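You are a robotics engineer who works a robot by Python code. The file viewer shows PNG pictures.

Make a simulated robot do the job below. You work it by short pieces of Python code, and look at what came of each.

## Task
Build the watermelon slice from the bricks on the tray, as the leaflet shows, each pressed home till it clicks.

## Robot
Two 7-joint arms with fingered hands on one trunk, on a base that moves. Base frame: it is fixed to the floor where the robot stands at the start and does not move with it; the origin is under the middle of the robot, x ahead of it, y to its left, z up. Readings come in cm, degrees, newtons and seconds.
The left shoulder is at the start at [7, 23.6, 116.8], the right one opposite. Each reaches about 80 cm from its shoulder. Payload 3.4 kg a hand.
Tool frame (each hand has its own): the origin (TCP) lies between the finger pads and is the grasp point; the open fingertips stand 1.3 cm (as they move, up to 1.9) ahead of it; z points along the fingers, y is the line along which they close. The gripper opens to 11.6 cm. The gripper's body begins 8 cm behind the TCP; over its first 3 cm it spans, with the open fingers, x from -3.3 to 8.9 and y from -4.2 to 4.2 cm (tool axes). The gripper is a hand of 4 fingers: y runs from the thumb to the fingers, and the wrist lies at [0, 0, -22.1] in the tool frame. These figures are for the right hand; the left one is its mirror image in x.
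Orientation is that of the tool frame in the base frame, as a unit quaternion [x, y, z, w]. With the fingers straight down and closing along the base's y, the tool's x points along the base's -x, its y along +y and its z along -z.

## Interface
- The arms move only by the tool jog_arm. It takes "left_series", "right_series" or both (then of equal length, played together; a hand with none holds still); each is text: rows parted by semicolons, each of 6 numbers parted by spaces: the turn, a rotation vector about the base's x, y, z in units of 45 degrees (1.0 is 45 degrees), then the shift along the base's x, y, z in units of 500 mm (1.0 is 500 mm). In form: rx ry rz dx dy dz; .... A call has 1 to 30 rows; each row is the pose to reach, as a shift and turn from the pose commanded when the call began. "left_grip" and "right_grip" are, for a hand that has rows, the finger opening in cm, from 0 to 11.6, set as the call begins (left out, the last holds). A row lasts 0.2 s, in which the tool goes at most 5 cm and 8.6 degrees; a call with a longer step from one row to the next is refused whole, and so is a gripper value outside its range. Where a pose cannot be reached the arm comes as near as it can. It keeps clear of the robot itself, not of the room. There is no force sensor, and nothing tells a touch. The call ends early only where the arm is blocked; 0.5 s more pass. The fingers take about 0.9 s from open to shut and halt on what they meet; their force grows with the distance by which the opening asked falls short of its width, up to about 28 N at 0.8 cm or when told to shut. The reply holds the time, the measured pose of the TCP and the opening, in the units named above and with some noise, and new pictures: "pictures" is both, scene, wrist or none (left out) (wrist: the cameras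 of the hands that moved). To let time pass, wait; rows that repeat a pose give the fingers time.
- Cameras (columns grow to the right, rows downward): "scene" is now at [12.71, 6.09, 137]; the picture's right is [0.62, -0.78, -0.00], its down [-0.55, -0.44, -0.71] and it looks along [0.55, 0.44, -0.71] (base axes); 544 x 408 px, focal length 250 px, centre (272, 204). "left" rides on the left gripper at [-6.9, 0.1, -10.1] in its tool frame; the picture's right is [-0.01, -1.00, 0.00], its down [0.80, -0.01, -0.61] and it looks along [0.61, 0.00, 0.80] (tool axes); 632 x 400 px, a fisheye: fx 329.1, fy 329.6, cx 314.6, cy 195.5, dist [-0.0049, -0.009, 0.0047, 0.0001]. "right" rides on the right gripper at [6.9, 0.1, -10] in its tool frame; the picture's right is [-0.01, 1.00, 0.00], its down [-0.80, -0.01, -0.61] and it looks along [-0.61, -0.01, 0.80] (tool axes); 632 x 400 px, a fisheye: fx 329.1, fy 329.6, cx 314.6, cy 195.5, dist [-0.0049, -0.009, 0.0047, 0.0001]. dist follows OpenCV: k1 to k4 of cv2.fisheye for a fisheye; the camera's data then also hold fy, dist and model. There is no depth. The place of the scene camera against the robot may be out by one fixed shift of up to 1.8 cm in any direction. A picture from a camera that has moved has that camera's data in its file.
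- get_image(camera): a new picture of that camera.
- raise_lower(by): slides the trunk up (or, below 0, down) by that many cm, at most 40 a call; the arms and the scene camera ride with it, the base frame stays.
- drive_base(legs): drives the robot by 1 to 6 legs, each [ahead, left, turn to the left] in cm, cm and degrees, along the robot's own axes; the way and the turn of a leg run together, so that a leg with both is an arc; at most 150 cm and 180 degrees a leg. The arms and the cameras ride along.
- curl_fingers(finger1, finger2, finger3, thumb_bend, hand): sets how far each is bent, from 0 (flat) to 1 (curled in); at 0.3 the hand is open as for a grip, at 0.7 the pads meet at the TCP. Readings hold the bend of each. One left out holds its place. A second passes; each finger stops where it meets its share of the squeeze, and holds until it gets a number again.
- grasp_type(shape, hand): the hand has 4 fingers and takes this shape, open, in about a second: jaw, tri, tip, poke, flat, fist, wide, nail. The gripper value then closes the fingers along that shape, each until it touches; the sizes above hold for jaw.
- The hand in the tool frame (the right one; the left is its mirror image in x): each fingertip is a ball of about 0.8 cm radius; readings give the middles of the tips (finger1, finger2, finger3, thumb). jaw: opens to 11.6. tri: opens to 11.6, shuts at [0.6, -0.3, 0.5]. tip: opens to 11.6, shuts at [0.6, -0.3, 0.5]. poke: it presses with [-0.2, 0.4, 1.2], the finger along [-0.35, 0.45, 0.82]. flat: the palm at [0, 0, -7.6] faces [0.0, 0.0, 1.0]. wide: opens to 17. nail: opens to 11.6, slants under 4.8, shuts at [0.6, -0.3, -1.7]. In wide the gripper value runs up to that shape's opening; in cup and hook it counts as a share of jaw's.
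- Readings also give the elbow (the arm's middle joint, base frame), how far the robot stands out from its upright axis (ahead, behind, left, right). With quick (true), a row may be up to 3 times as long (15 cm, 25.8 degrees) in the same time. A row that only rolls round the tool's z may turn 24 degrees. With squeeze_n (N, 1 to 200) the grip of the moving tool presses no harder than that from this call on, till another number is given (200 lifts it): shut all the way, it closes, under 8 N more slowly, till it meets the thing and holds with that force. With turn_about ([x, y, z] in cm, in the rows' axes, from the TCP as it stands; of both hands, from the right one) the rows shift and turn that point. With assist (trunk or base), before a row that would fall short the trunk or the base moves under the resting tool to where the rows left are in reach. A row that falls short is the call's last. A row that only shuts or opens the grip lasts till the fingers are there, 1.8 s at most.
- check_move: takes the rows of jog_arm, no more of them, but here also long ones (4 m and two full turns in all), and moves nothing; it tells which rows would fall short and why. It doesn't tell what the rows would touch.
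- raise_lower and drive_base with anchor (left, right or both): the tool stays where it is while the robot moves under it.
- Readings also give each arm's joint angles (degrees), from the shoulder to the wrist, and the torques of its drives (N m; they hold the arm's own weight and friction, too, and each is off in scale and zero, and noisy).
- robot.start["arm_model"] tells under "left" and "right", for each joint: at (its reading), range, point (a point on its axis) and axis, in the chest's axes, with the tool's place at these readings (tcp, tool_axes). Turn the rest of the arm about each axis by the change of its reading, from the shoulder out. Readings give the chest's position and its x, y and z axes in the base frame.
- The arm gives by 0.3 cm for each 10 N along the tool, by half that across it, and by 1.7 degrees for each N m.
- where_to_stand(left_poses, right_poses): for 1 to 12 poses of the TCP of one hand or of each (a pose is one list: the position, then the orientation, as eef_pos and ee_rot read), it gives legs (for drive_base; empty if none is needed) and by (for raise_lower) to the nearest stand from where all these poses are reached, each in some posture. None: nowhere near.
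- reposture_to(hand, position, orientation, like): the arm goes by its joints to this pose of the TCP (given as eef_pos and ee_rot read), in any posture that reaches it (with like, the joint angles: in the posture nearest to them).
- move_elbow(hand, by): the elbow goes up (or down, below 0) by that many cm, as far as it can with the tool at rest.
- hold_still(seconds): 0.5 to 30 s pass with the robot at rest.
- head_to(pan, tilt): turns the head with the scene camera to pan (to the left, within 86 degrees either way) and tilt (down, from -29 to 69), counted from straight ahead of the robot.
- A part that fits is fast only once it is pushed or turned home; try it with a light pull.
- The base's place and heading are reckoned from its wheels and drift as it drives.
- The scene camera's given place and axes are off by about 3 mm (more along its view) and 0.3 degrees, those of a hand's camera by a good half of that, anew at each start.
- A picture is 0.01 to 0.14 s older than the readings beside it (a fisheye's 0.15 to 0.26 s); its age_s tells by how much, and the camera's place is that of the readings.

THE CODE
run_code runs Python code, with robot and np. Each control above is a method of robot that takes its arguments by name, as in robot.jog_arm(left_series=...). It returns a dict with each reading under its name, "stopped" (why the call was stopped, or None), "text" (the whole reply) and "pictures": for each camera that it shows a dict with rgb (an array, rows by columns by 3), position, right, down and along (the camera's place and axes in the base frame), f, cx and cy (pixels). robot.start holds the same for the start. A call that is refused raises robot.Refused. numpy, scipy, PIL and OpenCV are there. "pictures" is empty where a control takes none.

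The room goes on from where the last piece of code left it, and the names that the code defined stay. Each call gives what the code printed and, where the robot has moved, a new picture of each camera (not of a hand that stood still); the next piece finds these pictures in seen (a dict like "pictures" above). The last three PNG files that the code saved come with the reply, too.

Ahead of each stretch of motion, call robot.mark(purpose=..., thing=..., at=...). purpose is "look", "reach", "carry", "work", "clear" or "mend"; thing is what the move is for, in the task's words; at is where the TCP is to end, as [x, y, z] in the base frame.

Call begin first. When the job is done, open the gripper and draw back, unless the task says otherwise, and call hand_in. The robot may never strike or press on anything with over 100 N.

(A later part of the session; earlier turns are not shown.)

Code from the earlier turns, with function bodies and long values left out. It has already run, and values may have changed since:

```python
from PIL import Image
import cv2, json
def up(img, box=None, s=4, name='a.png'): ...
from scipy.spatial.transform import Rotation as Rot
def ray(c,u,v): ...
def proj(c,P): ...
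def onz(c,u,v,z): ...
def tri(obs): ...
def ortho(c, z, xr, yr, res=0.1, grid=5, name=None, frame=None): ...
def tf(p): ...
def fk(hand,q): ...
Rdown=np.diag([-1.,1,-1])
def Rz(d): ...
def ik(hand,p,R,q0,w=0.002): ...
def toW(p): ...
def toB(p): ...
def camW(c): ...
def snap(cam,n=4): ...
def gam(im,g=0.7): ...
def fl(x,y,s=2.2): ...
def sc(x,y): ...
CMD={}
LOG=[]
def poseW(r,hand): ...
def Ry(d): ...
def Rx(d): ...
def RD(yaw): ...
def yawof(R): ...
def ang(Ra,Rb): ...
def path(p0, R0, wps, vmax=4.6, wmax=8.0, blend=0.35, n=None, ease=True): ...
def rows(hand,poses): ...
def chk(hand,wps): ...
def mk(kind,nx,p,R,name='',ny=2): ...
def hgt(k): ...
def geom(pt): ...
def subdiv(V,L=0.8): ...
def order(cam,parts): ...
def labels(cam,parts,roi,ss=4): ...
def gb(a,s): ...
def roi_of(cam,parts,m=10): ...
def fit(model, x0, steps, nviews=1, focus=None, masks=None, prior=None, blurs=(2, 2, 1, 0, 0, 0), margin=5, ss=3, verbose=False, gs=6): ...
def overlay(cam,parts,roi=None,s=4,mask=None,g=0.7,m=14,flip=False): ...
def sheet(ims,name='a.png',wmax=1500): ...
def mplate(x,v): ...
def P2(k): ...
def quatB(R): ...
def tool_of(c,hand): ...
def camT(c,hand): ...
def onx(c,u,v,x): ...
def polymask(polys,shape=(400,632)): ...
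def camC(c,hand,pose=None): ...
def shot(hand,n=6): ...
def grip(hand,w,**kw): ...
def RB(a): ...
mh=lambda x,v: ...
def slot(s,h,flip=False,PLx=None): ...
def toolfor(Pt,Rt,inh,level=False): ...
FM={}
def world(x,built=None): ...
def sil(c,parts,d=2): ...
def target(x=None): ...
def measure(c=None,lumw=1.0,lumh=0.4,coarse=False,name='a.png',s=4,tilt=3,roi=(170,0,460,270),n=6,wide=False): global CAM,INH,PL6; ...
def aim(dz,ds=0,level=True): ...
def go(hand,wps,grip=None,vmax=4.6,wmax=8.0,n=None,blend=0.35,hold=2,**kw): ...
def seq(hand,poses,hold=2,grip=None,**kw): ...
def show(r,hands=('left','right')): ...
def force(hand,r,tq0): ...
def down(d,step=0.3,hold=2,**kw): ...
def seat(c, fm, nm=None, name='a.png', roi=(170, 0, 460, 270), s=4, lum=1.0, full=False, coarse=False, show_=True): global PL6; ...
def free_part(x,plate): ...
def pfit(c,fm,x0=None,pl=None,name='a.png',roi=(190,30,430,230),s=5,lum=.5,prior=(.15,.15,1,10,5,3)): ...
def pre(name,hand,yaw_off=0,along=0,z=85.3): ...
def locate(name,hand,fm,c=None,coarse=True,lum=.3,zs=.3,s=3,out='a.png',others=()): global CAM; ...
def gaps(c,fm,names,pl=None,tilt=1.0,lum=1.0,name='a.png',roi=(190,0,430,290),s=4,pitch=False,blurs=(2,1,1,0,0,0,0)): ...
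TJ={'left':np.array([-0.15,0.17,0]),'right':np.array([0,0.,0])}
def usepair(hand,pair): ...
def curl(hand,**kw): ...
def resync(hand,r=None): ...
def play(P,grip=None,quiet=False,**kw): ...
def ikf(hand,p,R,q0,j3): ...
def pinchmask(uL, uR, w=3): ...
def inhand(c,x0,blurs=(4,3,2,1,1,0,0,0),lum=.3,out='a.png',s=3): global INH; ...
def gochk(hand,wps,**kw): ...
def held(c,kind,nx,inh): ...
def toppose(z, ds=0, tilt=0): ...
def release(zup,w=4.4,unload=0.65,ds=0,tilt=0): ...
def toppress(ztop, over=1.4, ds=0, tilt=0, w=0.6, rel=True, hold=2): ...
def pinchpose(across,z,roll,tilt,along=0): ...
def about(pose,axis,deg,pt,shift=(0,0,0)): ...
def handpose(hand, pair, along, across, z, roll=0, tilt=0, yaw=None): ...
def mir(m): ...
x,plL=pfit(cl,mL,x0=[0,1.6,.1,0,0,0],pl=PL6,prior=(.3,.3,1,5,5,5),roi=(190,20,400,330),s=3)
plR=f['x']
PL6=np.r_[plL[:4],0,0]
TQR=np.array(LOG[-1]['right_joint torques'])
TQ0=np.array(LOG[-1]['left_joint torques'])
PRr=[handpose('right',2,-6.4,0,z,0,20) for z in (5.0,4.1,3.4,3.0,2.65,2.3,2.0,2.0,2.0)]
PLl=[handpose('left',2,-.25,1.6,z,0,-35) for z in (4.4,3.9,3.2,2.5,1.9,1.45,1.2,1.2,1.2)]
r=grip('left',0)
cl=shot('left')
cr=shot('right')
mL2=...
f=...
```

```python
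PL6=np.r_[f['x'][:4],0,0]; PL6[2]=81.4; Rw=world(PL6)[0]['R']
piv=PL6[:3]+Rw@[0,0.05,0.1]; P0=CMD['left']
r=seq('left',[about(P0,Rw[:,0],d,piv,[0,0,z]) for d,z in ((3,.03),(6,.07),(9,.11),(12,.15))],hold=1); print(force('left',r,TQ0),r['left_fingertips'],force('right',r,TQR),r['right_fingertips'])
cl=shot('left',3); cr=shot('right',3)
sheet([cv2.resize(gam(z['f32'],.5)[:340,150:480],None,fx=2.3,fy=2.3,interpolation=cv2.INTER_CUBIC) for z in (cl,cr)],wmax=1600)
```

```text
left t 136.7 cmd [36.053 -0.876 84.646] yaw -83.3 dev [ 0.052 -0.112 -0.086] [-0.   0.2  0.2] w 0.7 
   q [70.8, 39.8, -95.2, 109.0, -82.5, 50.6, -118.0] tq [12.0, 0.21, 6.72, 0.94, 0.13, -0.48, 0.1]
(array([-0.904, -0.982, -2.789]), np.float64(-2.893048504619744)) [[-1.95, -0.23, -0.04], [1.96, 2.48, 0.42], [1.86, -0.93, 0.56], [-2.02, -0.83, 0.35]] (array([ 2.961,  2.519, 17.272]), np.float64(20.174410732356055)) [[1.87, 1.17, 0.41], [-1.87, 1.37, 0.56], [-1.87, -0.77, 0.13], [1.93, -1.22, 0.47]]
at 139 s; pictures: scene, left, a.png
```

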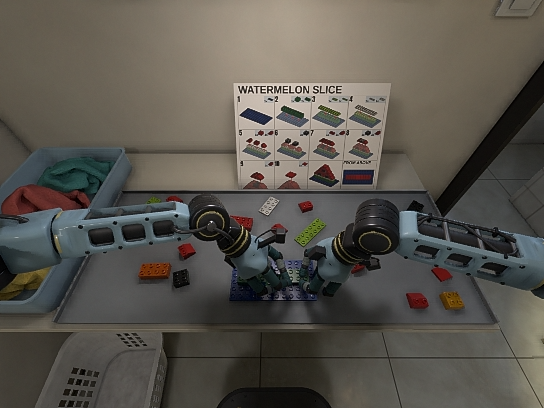

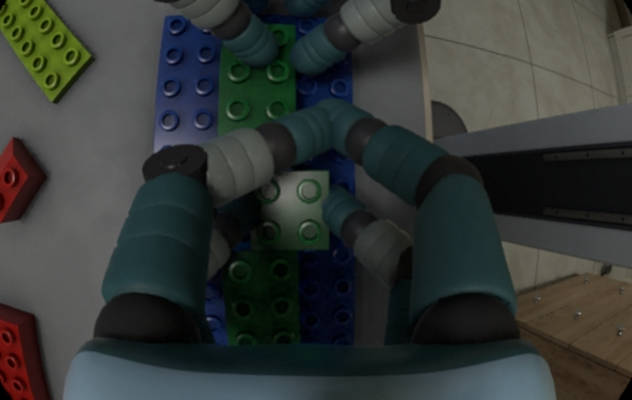

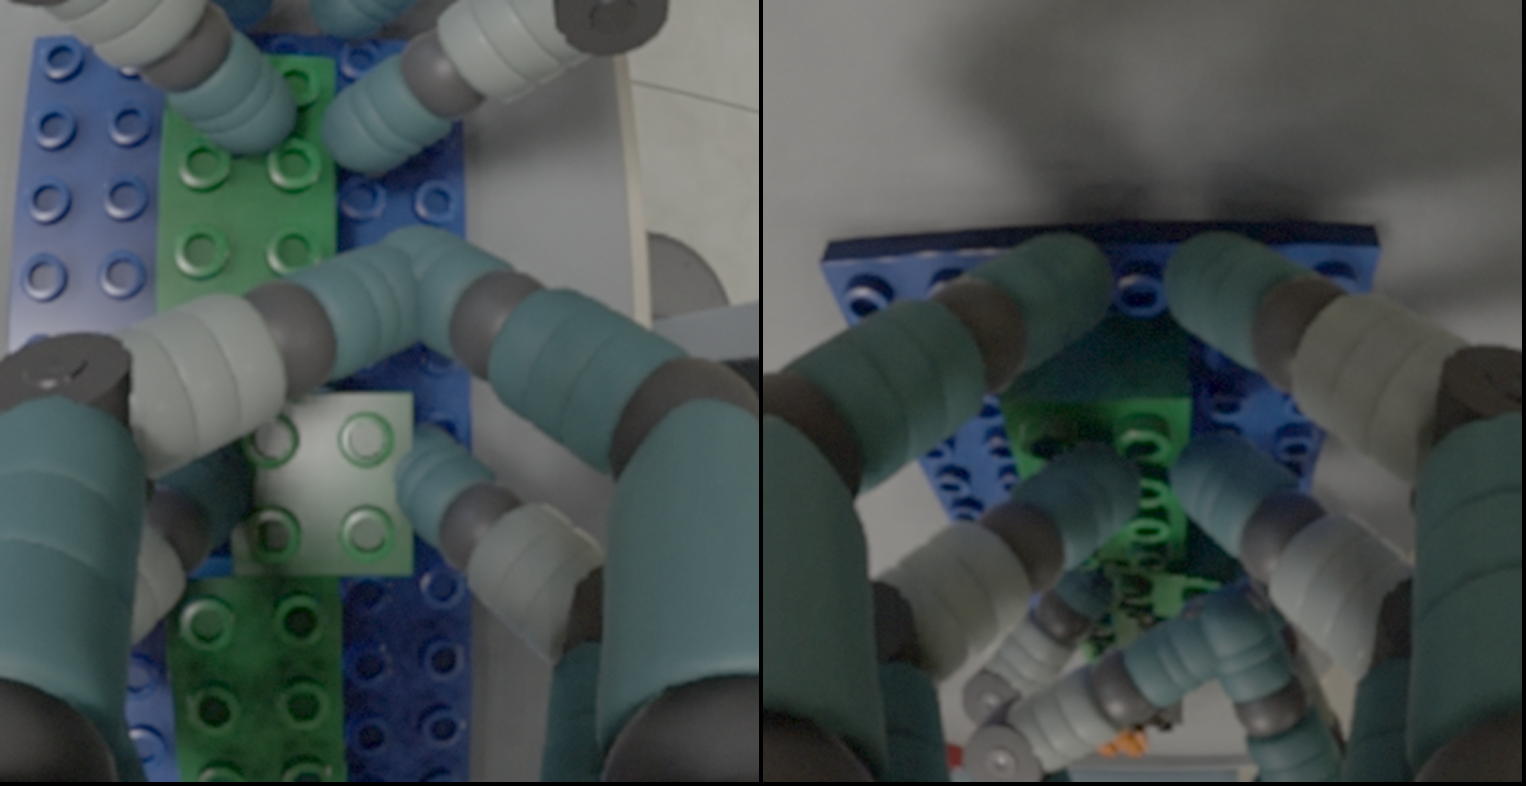

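```python
mL3=polymask([[(120,0),(450,0),(430,25),(345,60),(315,78),(288,70),(284,45),(280,50),(268,70),(235,70),(200,35)],[(140,150),(250,125),(330,96),(365,108),(490,165),(540,400),(360,400),(380,280),(330,232),(319,212),(326,186),(350,185),(340,152),(325,152),(272,178),(258,195),(264,215),(252,235),(230,252),(215,290),(215,400),(80,400)],[(0,340),(632,340),(632,400),(0,400)]])
x,pl=pfit(cl,mL3,x0=[0,1.55,.35,10,0,0],pl=PL6,prior=(.05,.1,1,8,1,1),roi=(140,0,420,345),s=3)
print(np.degrees(Rot.from_matrix(CMD['left'][1]).as_rotvec()))
tips=np.array(LOG[-1]['left_fingertips'])+TJ['left']; p,R=CMD['left']; b=free_part(x,pl)[-1]
print('tips in brick frame',((p+tips@R.T)-b['p'])@b['R'])
fm=FM['right','press13']*0
up(gam(cr['f32'],.45),(260,220,400,310),9,'b.png')
```

```text
plate [38.171  0.251 81.587 89.338] part: along 0.12 across 1.60 gap 0.24 roll 10.5 pitch 0.1 yaw -0.4 sd [0.043 0.625 0.464] [4.5]
[108.963 113.055 -47.405]
tips in brick frame [[ 2.972 -1.045  3.923]
 [ 0.069  1.629  1.227]
 [ 0.193 -1.783  1.259]
 [ 3.247 -1.656  3.66 ]]
at 139 s; pictures: a.png, b.png
```

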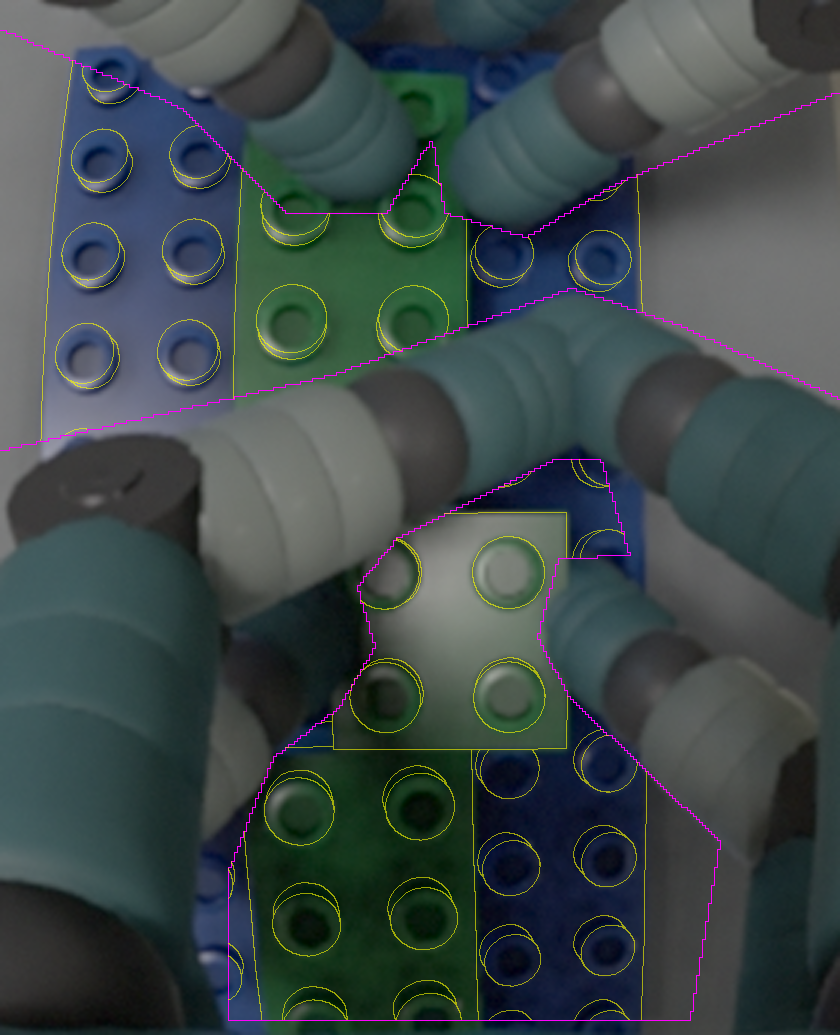

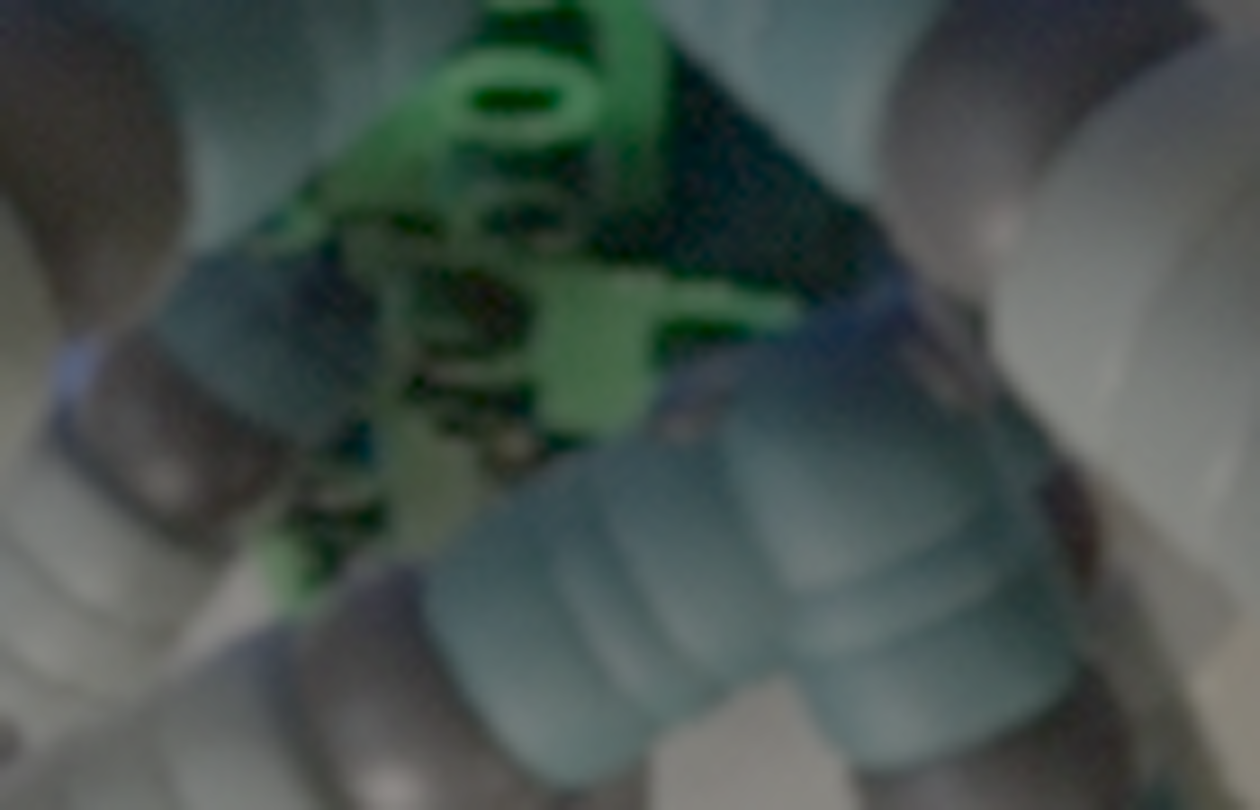

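```python
r=seq('left',[about(P0,Rw[:,0],d,piv,[0,0,z]) for d,z in ((16,.12),(20,.1),(23,.1),(23,.3),(22,.5))],hold=1); print(force('left',r,TQ0),r['left_fingertips'],force('right',r,TQR),r['right_fingertips'])
cl=shot('left',3); cr=shot('right',3)
sheet([cv2.resize(gam(z['f32'],.5)[:340,150:480],None,fx=2.3,fy=2.3,interpolation=cv2.INTER_CUBIC) for z in (cl,cr)],'b.png',wmax=1600)
mL4=mL3|polymask([[(120,0),(480,0),(400,85),(240,85)]])
x,pl=pfit(cl,mL4,x0=[0,1.5,.95,20,0,0],pl=np.r_[pl[:2],81.5,pl[3]],prior=(.05,.3,1,8,1,1),roi=(140,0,420,345),s=3)
```

```text
left t 142.3 cmd [36.604 -0.875 85.304] yaw -76.8 dev [-0.114 -0.083 -0.104] [-0.1  0.2  0.1] w 0.69 
   q [69.4, 36.6, -91.9, 100.3, -70.5, 58.4, -123.3] tq [12.34, 0.12, 5.81, 1.18, 0.57, -0.3, 0.14]
(array([ 0.165, -1.86 , -3.12 ]), np.float64(-2.1508800899184326)) [[-1.95, -0.23, -0.04], [1.96, 2.48, 0.42], [1.91, -0.79, 0.54], [-2.02, -0.83, 0.35]] (array([ 4.64 ,  4.159, 14.924]), np.float64(19.656763261583787)) [[1.87, 1.17, 0.41], [-1.87, 1.37, 0.56], [-1.87, -0.77, 0.13], [1.93, -1.22, 0.47]]
plate [38.2    0.274 81.39  89.657] part: along 0.00 across 1.59 gap 0.92 roll 20.2 pitch -0.3 yaw -0.9 sd [0.034 0.56  0.457] [5.6]
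at 145 s; pictures: scene, left, b.png, a.png
```

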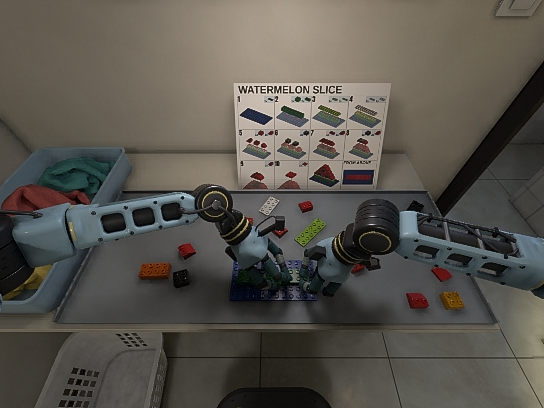

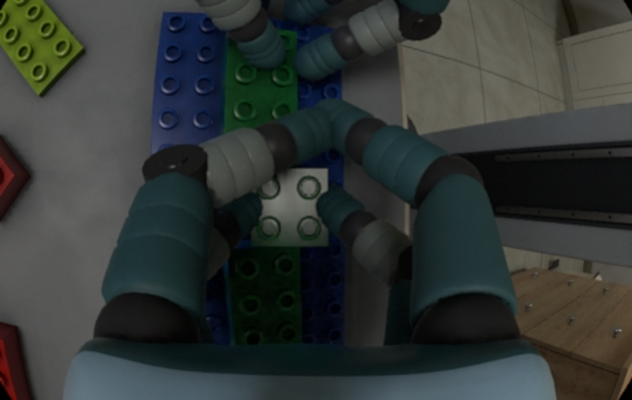

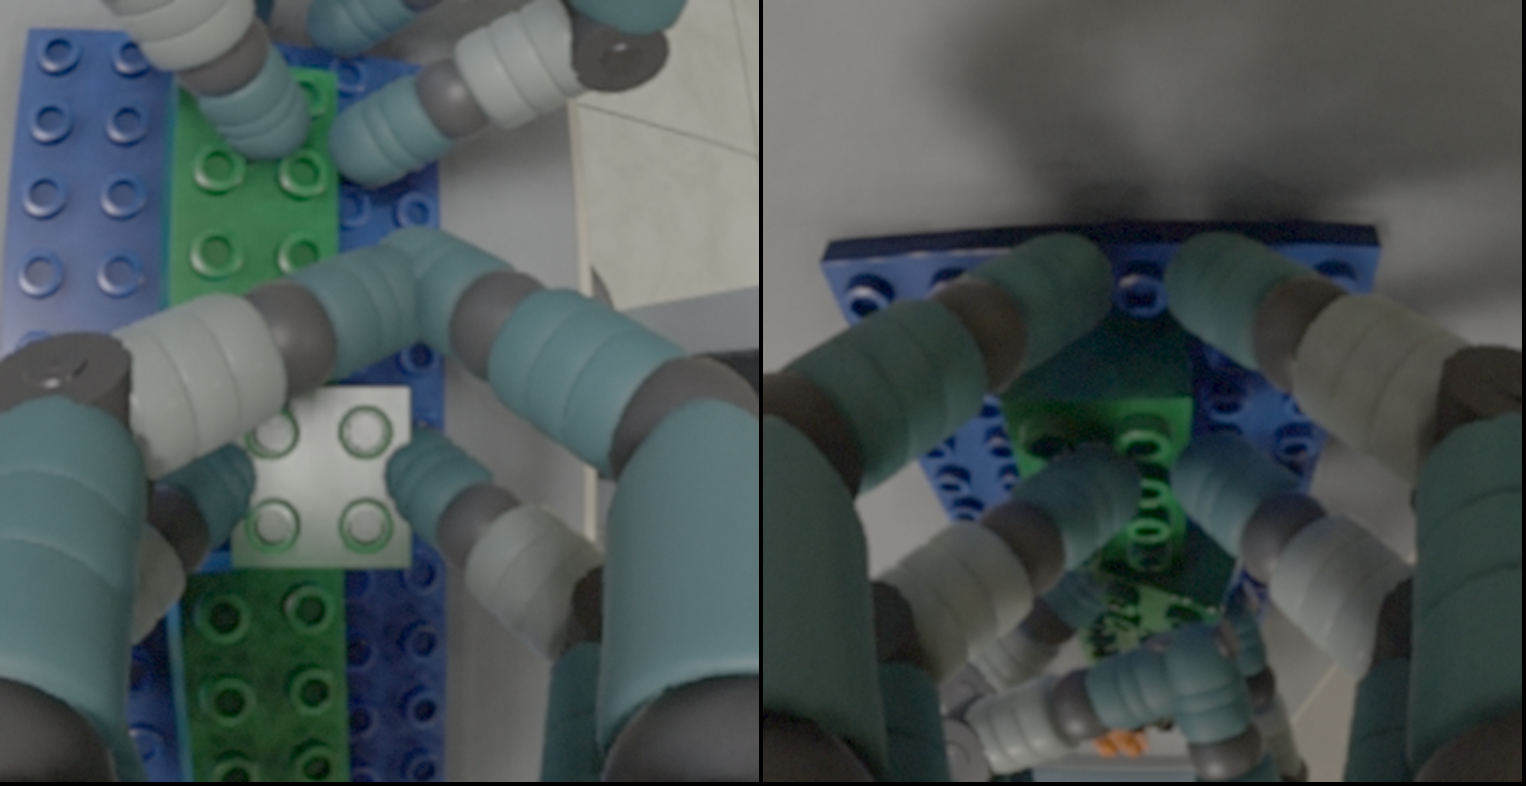

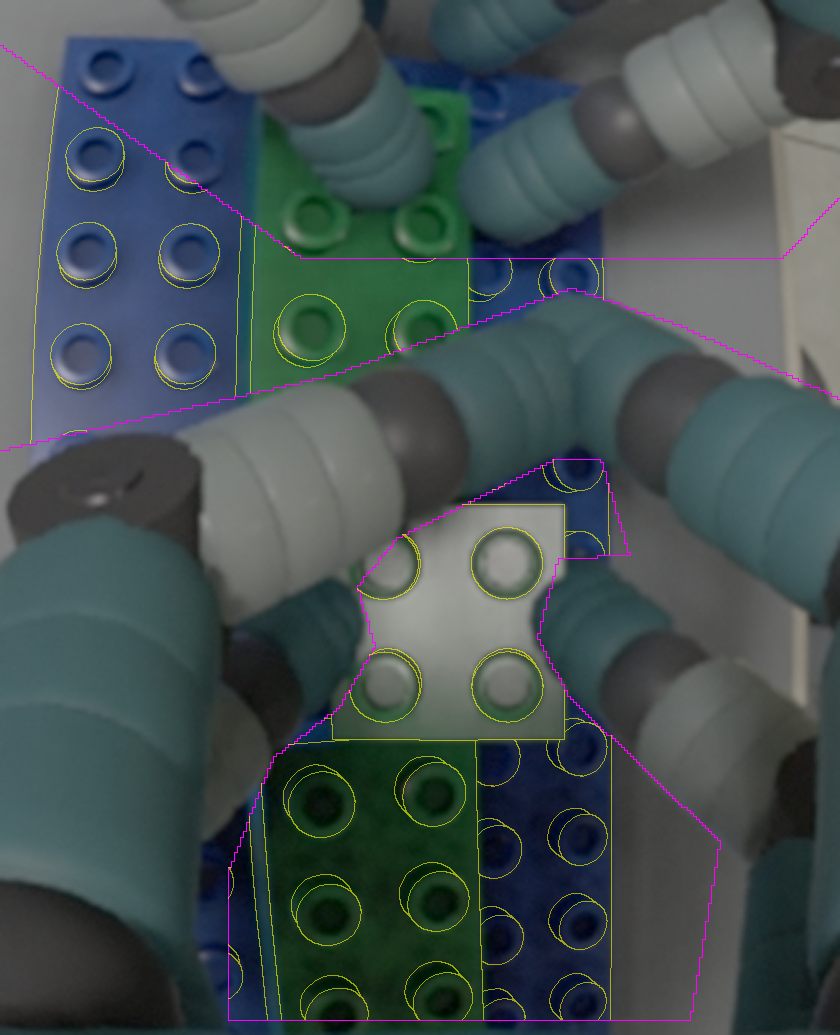

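```python
PL6=np.r_[pl[:4],0,0]; Rw=world(PL6)[0]['R']; b=free_part(x,pl)[-1]; p,R=CMD['left']
INH=np.r_[(b['p']-p)@R,np.degrees(Rot.from_matrix(Rdown.T@R.T@b['R']).as_rotvec())]; print(INH)
def brickpose(across,z,roll,along=0):
    Rb=Rot.from_rotvec(Rw[:,0]*np.radians(roll)).as_matrix()@Rz(PL6[3]+180); return toolfor(PL6[:3]+Rw@[along,across,z],Rb,INH)
r=seq('left',[brickpose(a,z,ro) for a,z,ro in ((1.55,1.03,17),(1.45,1.08,12),(1.2,1.08,7),(.8,1.0,3),(.4,.92,0),(.1,.85,0),(0,.8,0))],hold=2); print(force('left',r,TQ0),r['left_fingertips'],force('right',r,TQR))
cl=shot('left',4); cr=shot('right',4)
sheet([cv2.resize(gam(z['f32'],.5)[:340,150:480],None,fx=2.3,fy=2.3,interpolation=cv2.INTER_CUBIC) for z in (cl,cr)],'b.png',wmax=1600)
x,pl=pfit(cl,mL4,x0=[0,0,.8,0,0,0],pl=np.r_[pl[:2],81.45,pl[3]],prior=(.05,.3,1,8,1,1),roi=(140,0,420,345),s=3)
```

```text
[ 2.57   1.091  1.583  1.947 35.58   0.   ]
left t 150.9 cmd [37.18  -0.878 85.006] yaw -89.6 dev [ 0.123  0.051 -0.116] [0.2 0.3 0.1] w 0.61 
   q [74.2, 41.9, -98.6, 115.1, -94.9, 44.8, -111.1] tq [11.01, -0.06, 5.87, 1.2, 0.19, -0.58, 0.13]
(array([-0.006,  0.005, -0.644]), np.float64(-0.6838703593800312)) [[-1.94, -0.31, -0.11], [1.86, 2.7, 0.58], [1.86, -0.69, 0.42], [-1.77, -0.76, 0.44]] (array([ 3.974,  3.028, 15.46 ]), np.float64(19.273152256726334))
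plate [38.178  0.245 81.491 89.423] part: along 0.01 across -0.28 gap 0.85 roll -4.9 pitch -0.4 yaw -1.2 sd [0.081 1.009 0.639] [2.3]
at 154 s; pictures: scene, left, b.png, a.png
```

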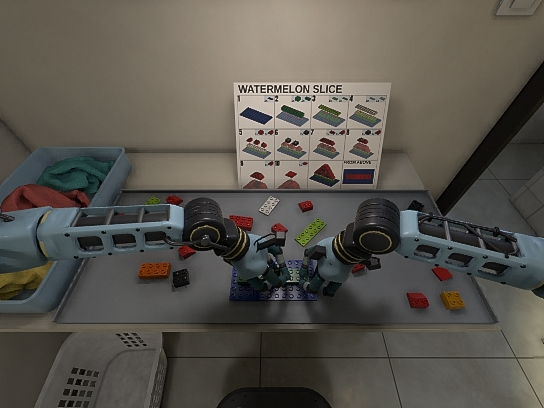

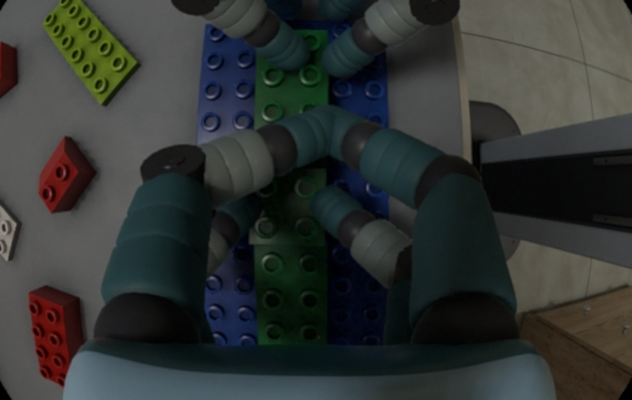

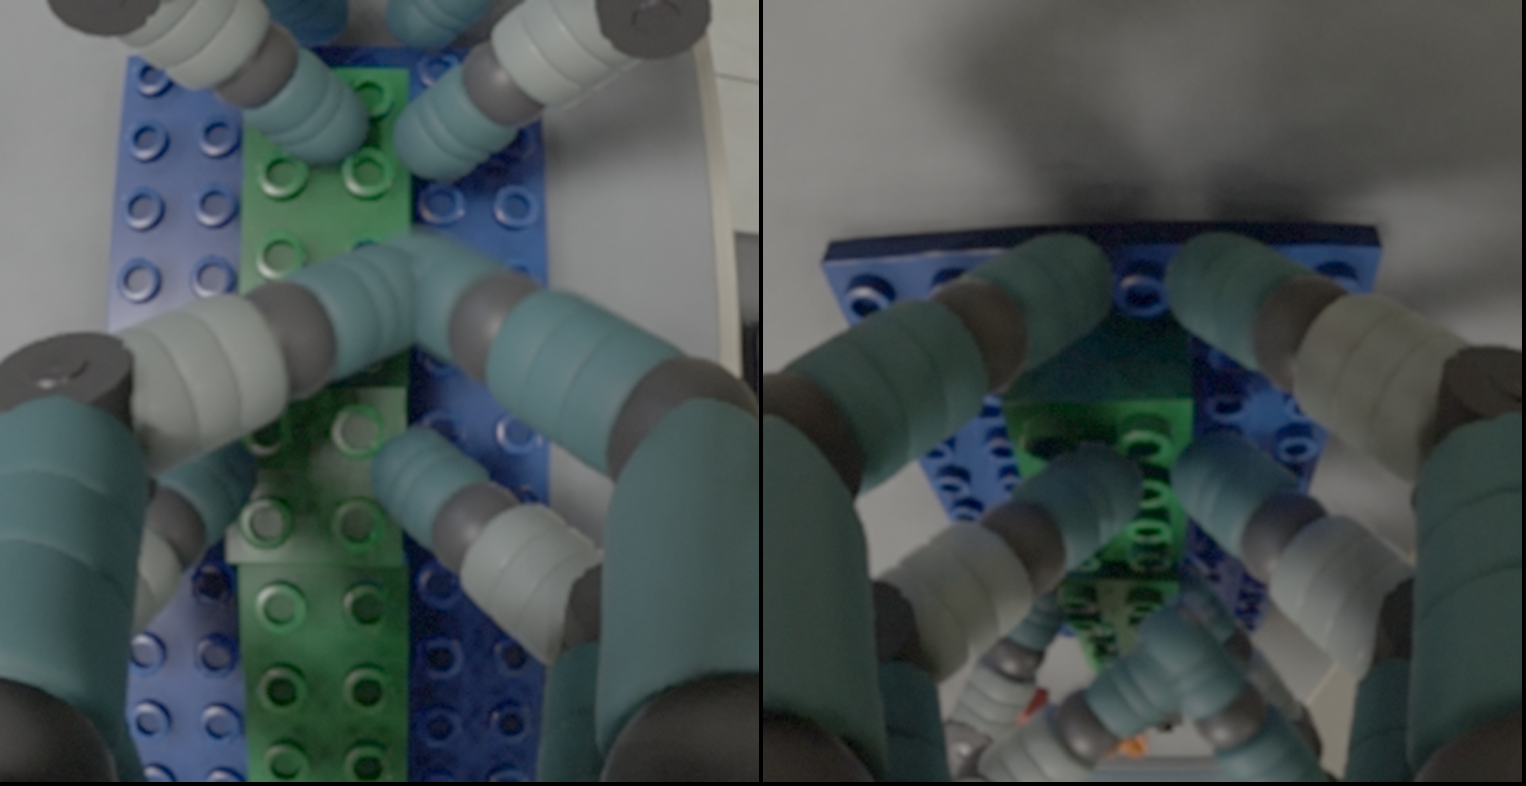

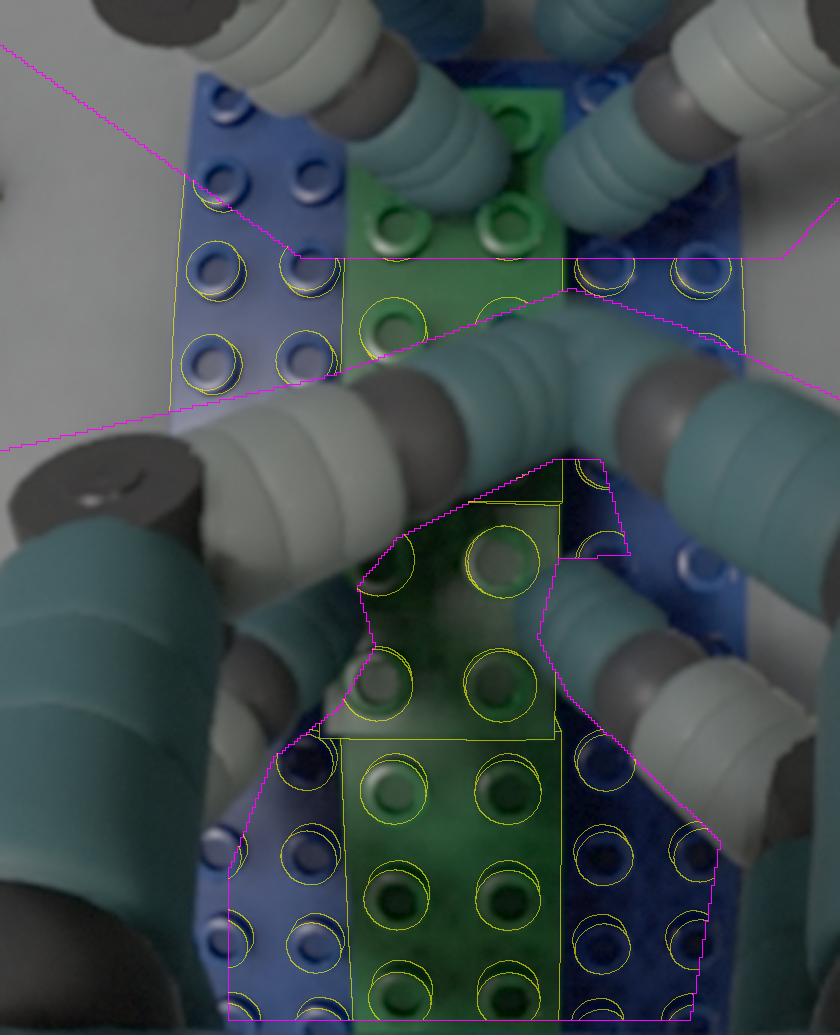

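```python
r=seq('left',[brickpose(a,z,0) for a,z in ((.1,.75),(.11,.55),(.11,.3),(.11,.1))],hold=1); print(force('left',r,TQ0),r['left_fingertips'],force('right',r,TQR))
cl=shot('left',4); cr=shot('right',4)
sheet([cv2.resize(gam(z['f32'],.5)[130:300,230:380],None,fx=5,fy=5,interpolation=cv2.INTER_CUBIC) for z in (cl,cr)],'b.png',wmax=1600)
mL5=mL4|polymask([[(308,190),(330,185),(330,225),(308,215)]])
x,pl=pfit(cl,mL5,x0=[0,0,.3,0,0,0],pl=np.r_[pl[:2],81.4,pl[3]],prior=(.05,.3,1,2,1,1),roi=(140,0,420,345),s=3)
```

```text
left t 158.2 cmd [37.07  -0.878 84.306] yaw -89.6 dev [-0.047 -0.116  0.054] [0.3 0.3 0.3] w 0.83 
   q [73.4, 41.8, -99.0, 114.8, -95.9, 44.1, -111.0] tq [9.43, -0.37, 4.38, 1.32, 0.32, -0.12, 0.18]
(array([1.316, 0.663, 2.9  ]), np.float64(3.181956433968878)) [[-1.95, -0.38, -0.32], [1.86, 2.7, 0.58], [1.86, -0.69, 0.42], [-1.66, -0.59, 0.31]] (array([ 3.479,  3.248, 15.612]), np.float64(19.19016770046404))
plate [38.178  0.212 81.523 89.309] part: along 0.10 across -0.23 gap 0.61 roll -6.4 pitch -0.1 yaw -0.5 sd [0.066 0.68  0.629] [2.4]
at 161 s; pictures: scene, left, b.png, a.png
```

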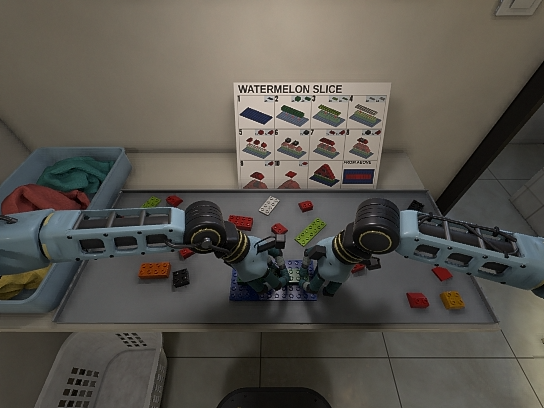

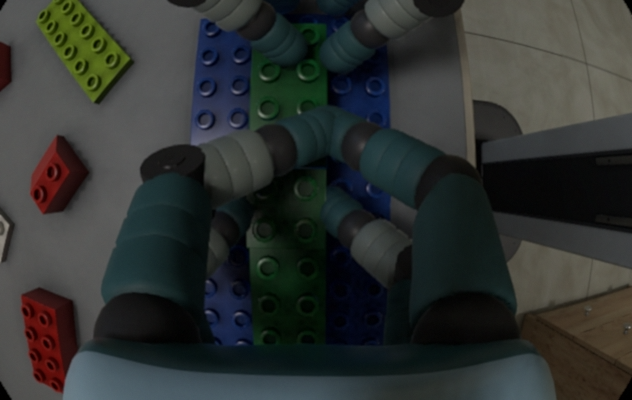

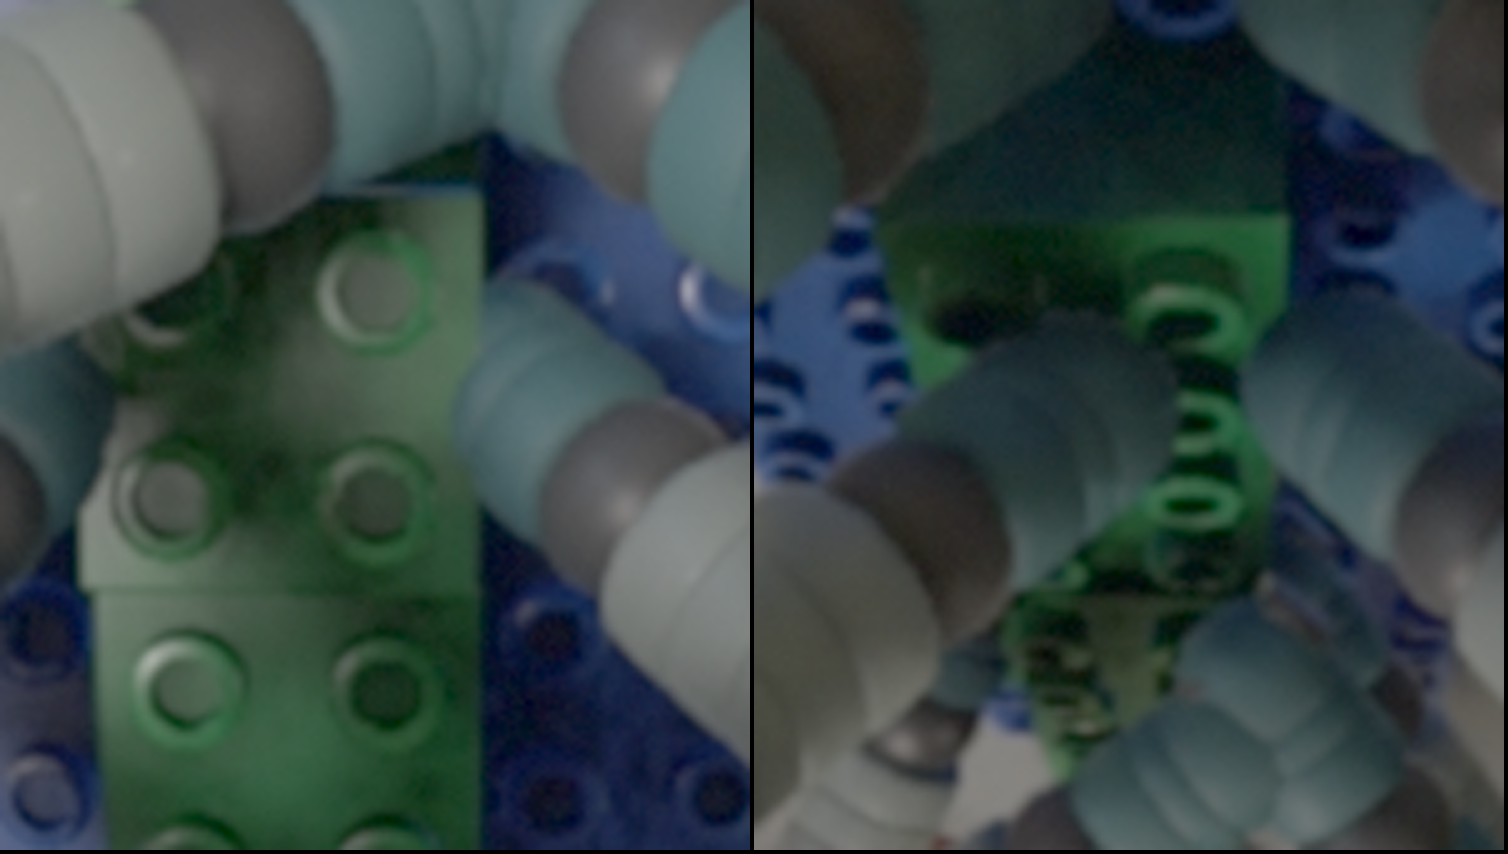

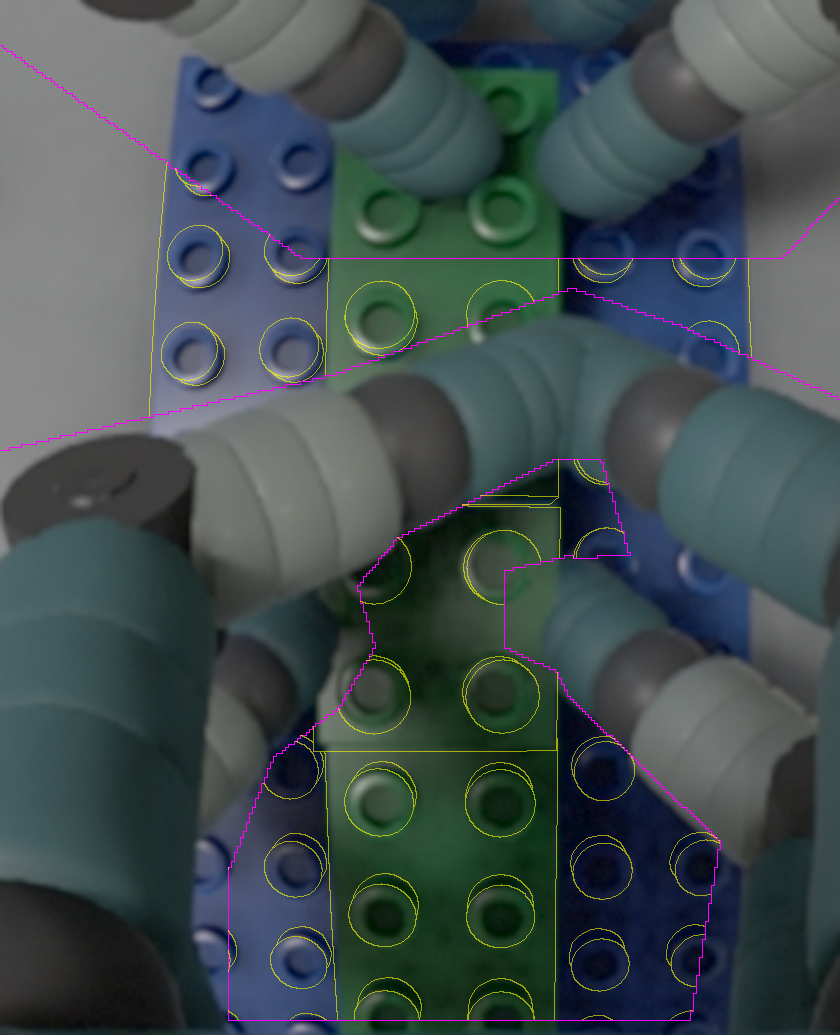

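```python
cl=shot('left',6); cr=shot('right',10)
mR=polymask([[(0,0),(632,0),(632,400),(0,400)]])&(1-polymask([[(170,92),(215,92),(225,118),(195,150),(170,130)],[(235,180),(250,172),(300,140),(330,135),(338,140),(355,165),(385,175),(385,195),(345,183),(335,186),(326,200),(326,215),(332,226),(332,243),(314,255),(312,270),(300,272),(284,262),(284,247),(300,238),(316,225),(318,208),(305,190),(285,189),(258,208),(240,215)],[(305,100),(322,100),(322,135),(305,135)],[(385,92),(425,92),(420,135),(392,118)]]))
fR=fit(lambda y,v:(cr,free_part([0,0,.45,0,0,0],y)),np.r_[38.18,.2,80.8,89.3,0,0],[.03,.03,.05,.3,.4,.4],masks=[mR],blurs=(4,3,2,1,1,0,0,0),prior=[1,1,1,3,1.5,1.5],lum=1); plR=fR['x']; print(plR,fR['rms'])
for x0 in (.3,.5):
    f=fit(lambda y,v:((cl,free_part(y,pl)) if v==0 else (cr,free_part(y,plR))),[0,0,x0,0,0,0],[.03,.03,.05,.7,.7,.5],nviews=2,focus=[-1],masks=[mL5,mR],blurs=(1,0,0,0),prior=[.05,.3,1,2,1,1],lum=.6); print(f['x'],f['sd'],f['rms'])
Image.fromarray(overlay(cr,free_part(f['x'],plR),roi=(230,130,380,300),s=7,mask=mR,g=.5)).save('a.png')
up(gam(cl['f32'],.5),(230,130,380,300),6,'b.png')
```

```text
[37.901  0.03  80.627 89.378 -1.016  0.5  ] [5.3]
[ 0.029 -0.007  0.31   1.397  1.331 -0.488] [0.022 0.028 0.017 0.699 0.534 0.41 ] [3.0, 1.5]
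[ 0.023  0.008  0.315  1.754  1.422 -0.67 ] [0.022 0.027 0.018 0.66  0.541 0.401] [3.0, 1.5]
at 168 s; pictures: a.png, b.png
```

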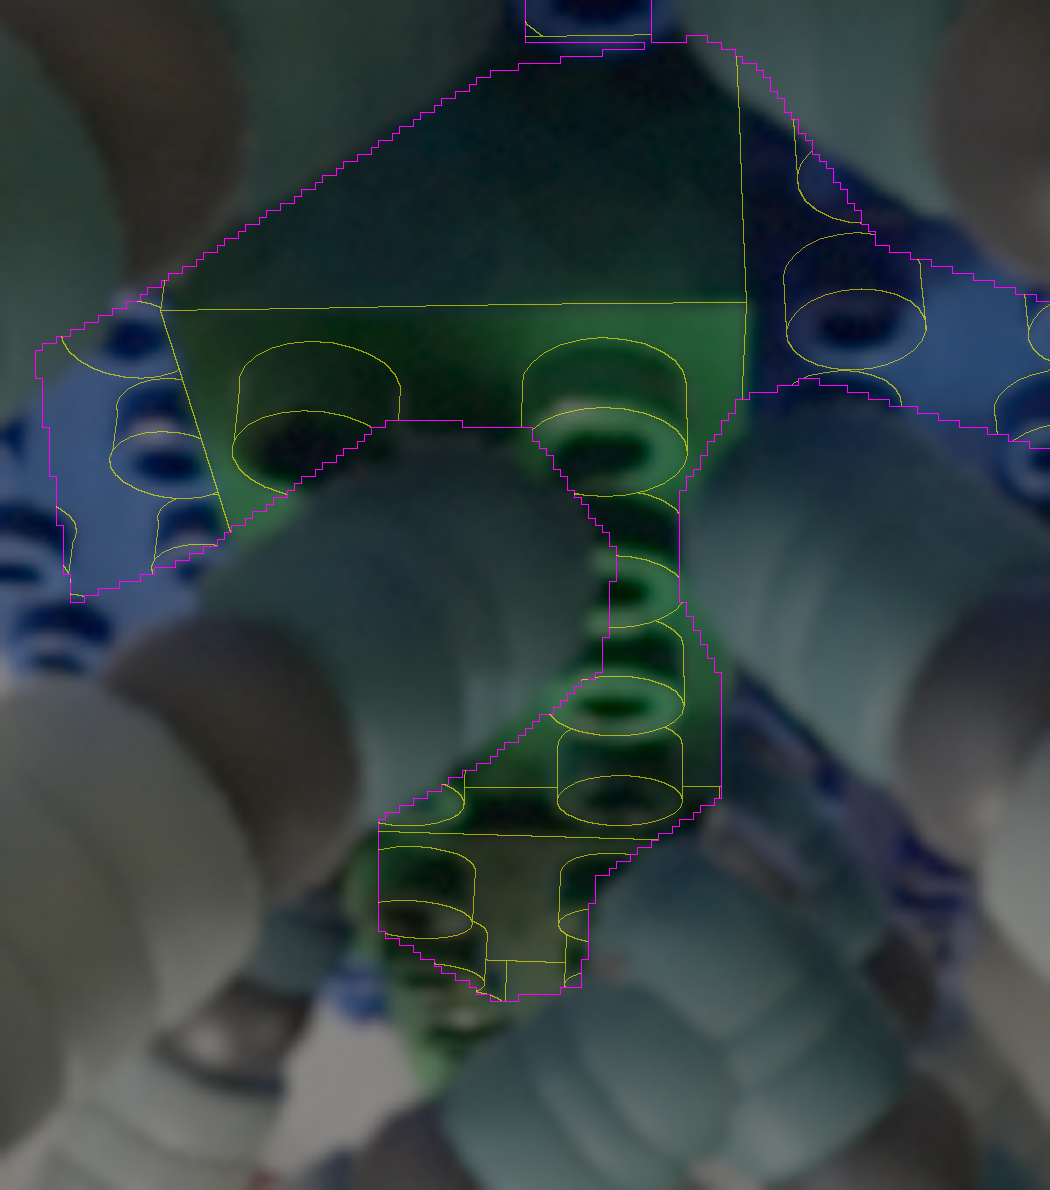

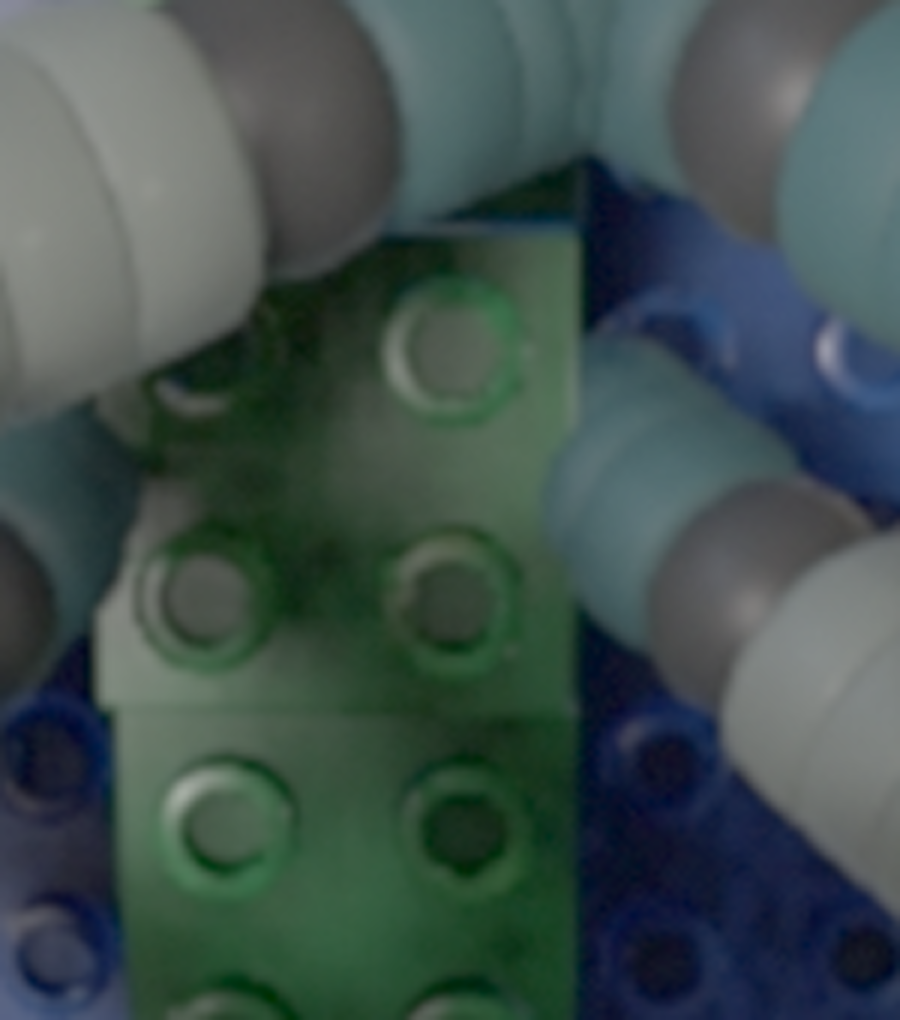

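```python
PL6=np.r_[pl[:2],81.42,89.35,0,0]; Rw=world(PL6)[0]['R']; P0=CMD['left']; pin=P0[0]+P0[1]@[1.75,1.0,.5]
robot.mark(purpose="work",thing="green 2x2 brick",at=toB(handpose('left',2,-.45,0,2.4,0,-15)[0]).tolist())
ax=P0[1][:,1]; test=about(P0,ax,-7,pin); print((test[0]+test[1]@[-1.9,0,.5])-(P0[0]+P0[1]@[-1.9,0,.5]))
up1=about(P0,ax,-7,pin,[0,0,.9]); top=handpose('left',2,-.45,0,4.3,0,-15)
r=seq('left',[about(P0,ax,-5,pin),test,test]+path(*test,[up1,top],vmax=1.5,blend=.15),grip=5.6,hold=2)
cl=shot('left',4)
mL6=FM['left','jawopen']|polymask([[(140,0),(480,0),(380,85),(250,85)]])
x,pl=pfit(cl,mL6,x0=[0,0,.3,0,0,0],pl=PL6,prior=(.05,.3,1,3,2,2),roi=(190,0,420,300),s=4)
```

```text
[0.016 0.281 0.346]
left t 170.5 cmd [37.985 -1.797 86.656] yaw -90.7 dev [ 0.033 -0.123 -0.006] [-0.  -0.1 -0.1] w 5.56 
   q [84.5, 26.3, -100.7, 110.0, -97.9, 64.4, -96.1] tq [12.53, -0.97, 5.93, 0.07, -0.01, -0.28, 0.16]
plate [38.153  0.257 81.603 89.61 ] part: along 0.07 across 0.03 gap 0.24 roll -0.2 pitch -2.1 yaw 0.1 sd [0.032 0.44  0.527] [2.1]
at 171 s; pictures: scene, left, a.png
```

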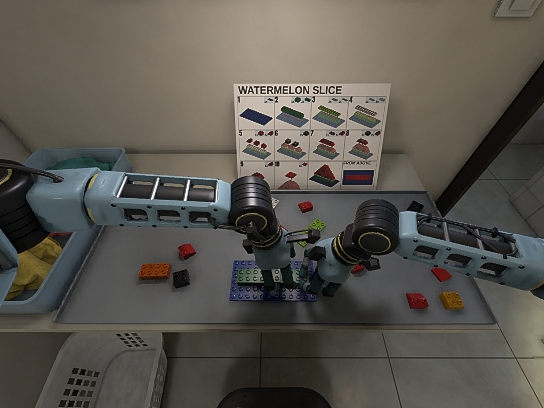

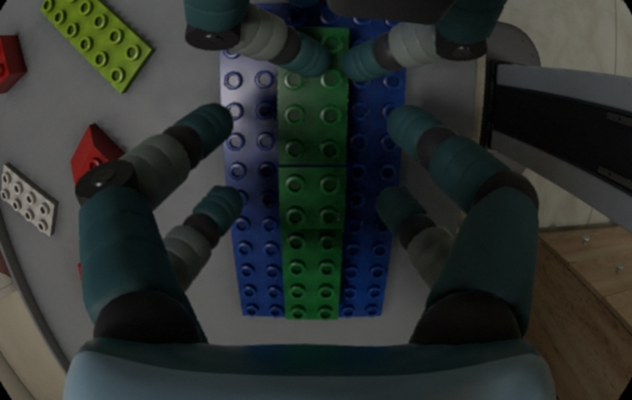

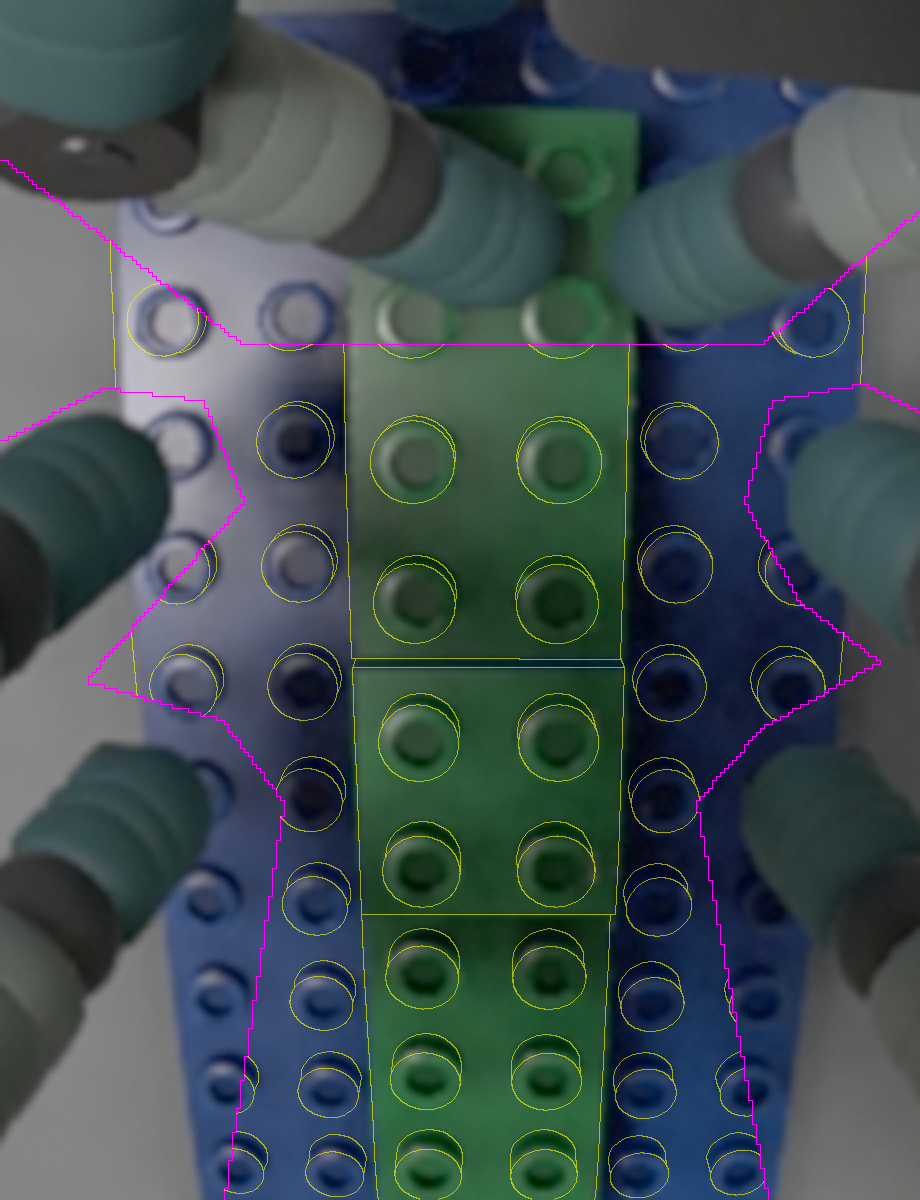

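```python
PL6[0]=38.10
TQ0=np.array(LOG[-1]['left_joint torques'])
r=seq('left',[handpose('left',2,-.5,0,z,0,t) for z,t in ((4.3,-19),(4.25,-24),(4.1,-25),(3.8,-25),(3.45,-25),(3.1,-25))]+[handpose('left',2,-.5-d,0,z,0,-25) for z,d in ((2.8,.02),(2.5,.06),(2.25,.1))],grip=0.5,hold=2)
print(force('left',r,TQ0),r['left_fingertips'],force('right',r,TQR))
cl=shot('left',4); cr=shot('right',6)
sheet([cv2.resize(gam(z['f32'],.5)[90:320,220:400],None,fx=4,fy=4,interpolation=cv2.INTER_CUBIC) for z in (cl,cr)],'b.png',wmax=1600)
```

```text
left t 172.8 cmd [37.908 -1.761 84.863] yaw -90.7 dev [0.251 0.205 0.467] [ 0.3 -0.5 -0.1] w 0.62 
   q [79.4, 33.5, -100.1, 112.6, -100.2, 54.5, -101.3] tq [5.43, -1.83, 0.24, 0.76, 0.7, 0.09, 0.26]
(array([ 3.958,  3.557, 16.231]), np.float64(16.92067278183943)) [[-1.95, 0.98, 0.42], [1.9, 1.09, 0.42], [1.87, -0.51, 0.2], [-1.83, -1.15, 0.52]] (array([ 2.556,  1.724, 16.55 ]), np.float64(18.918611557168962))
at 176 s; pictures: scene, left, b.png
```

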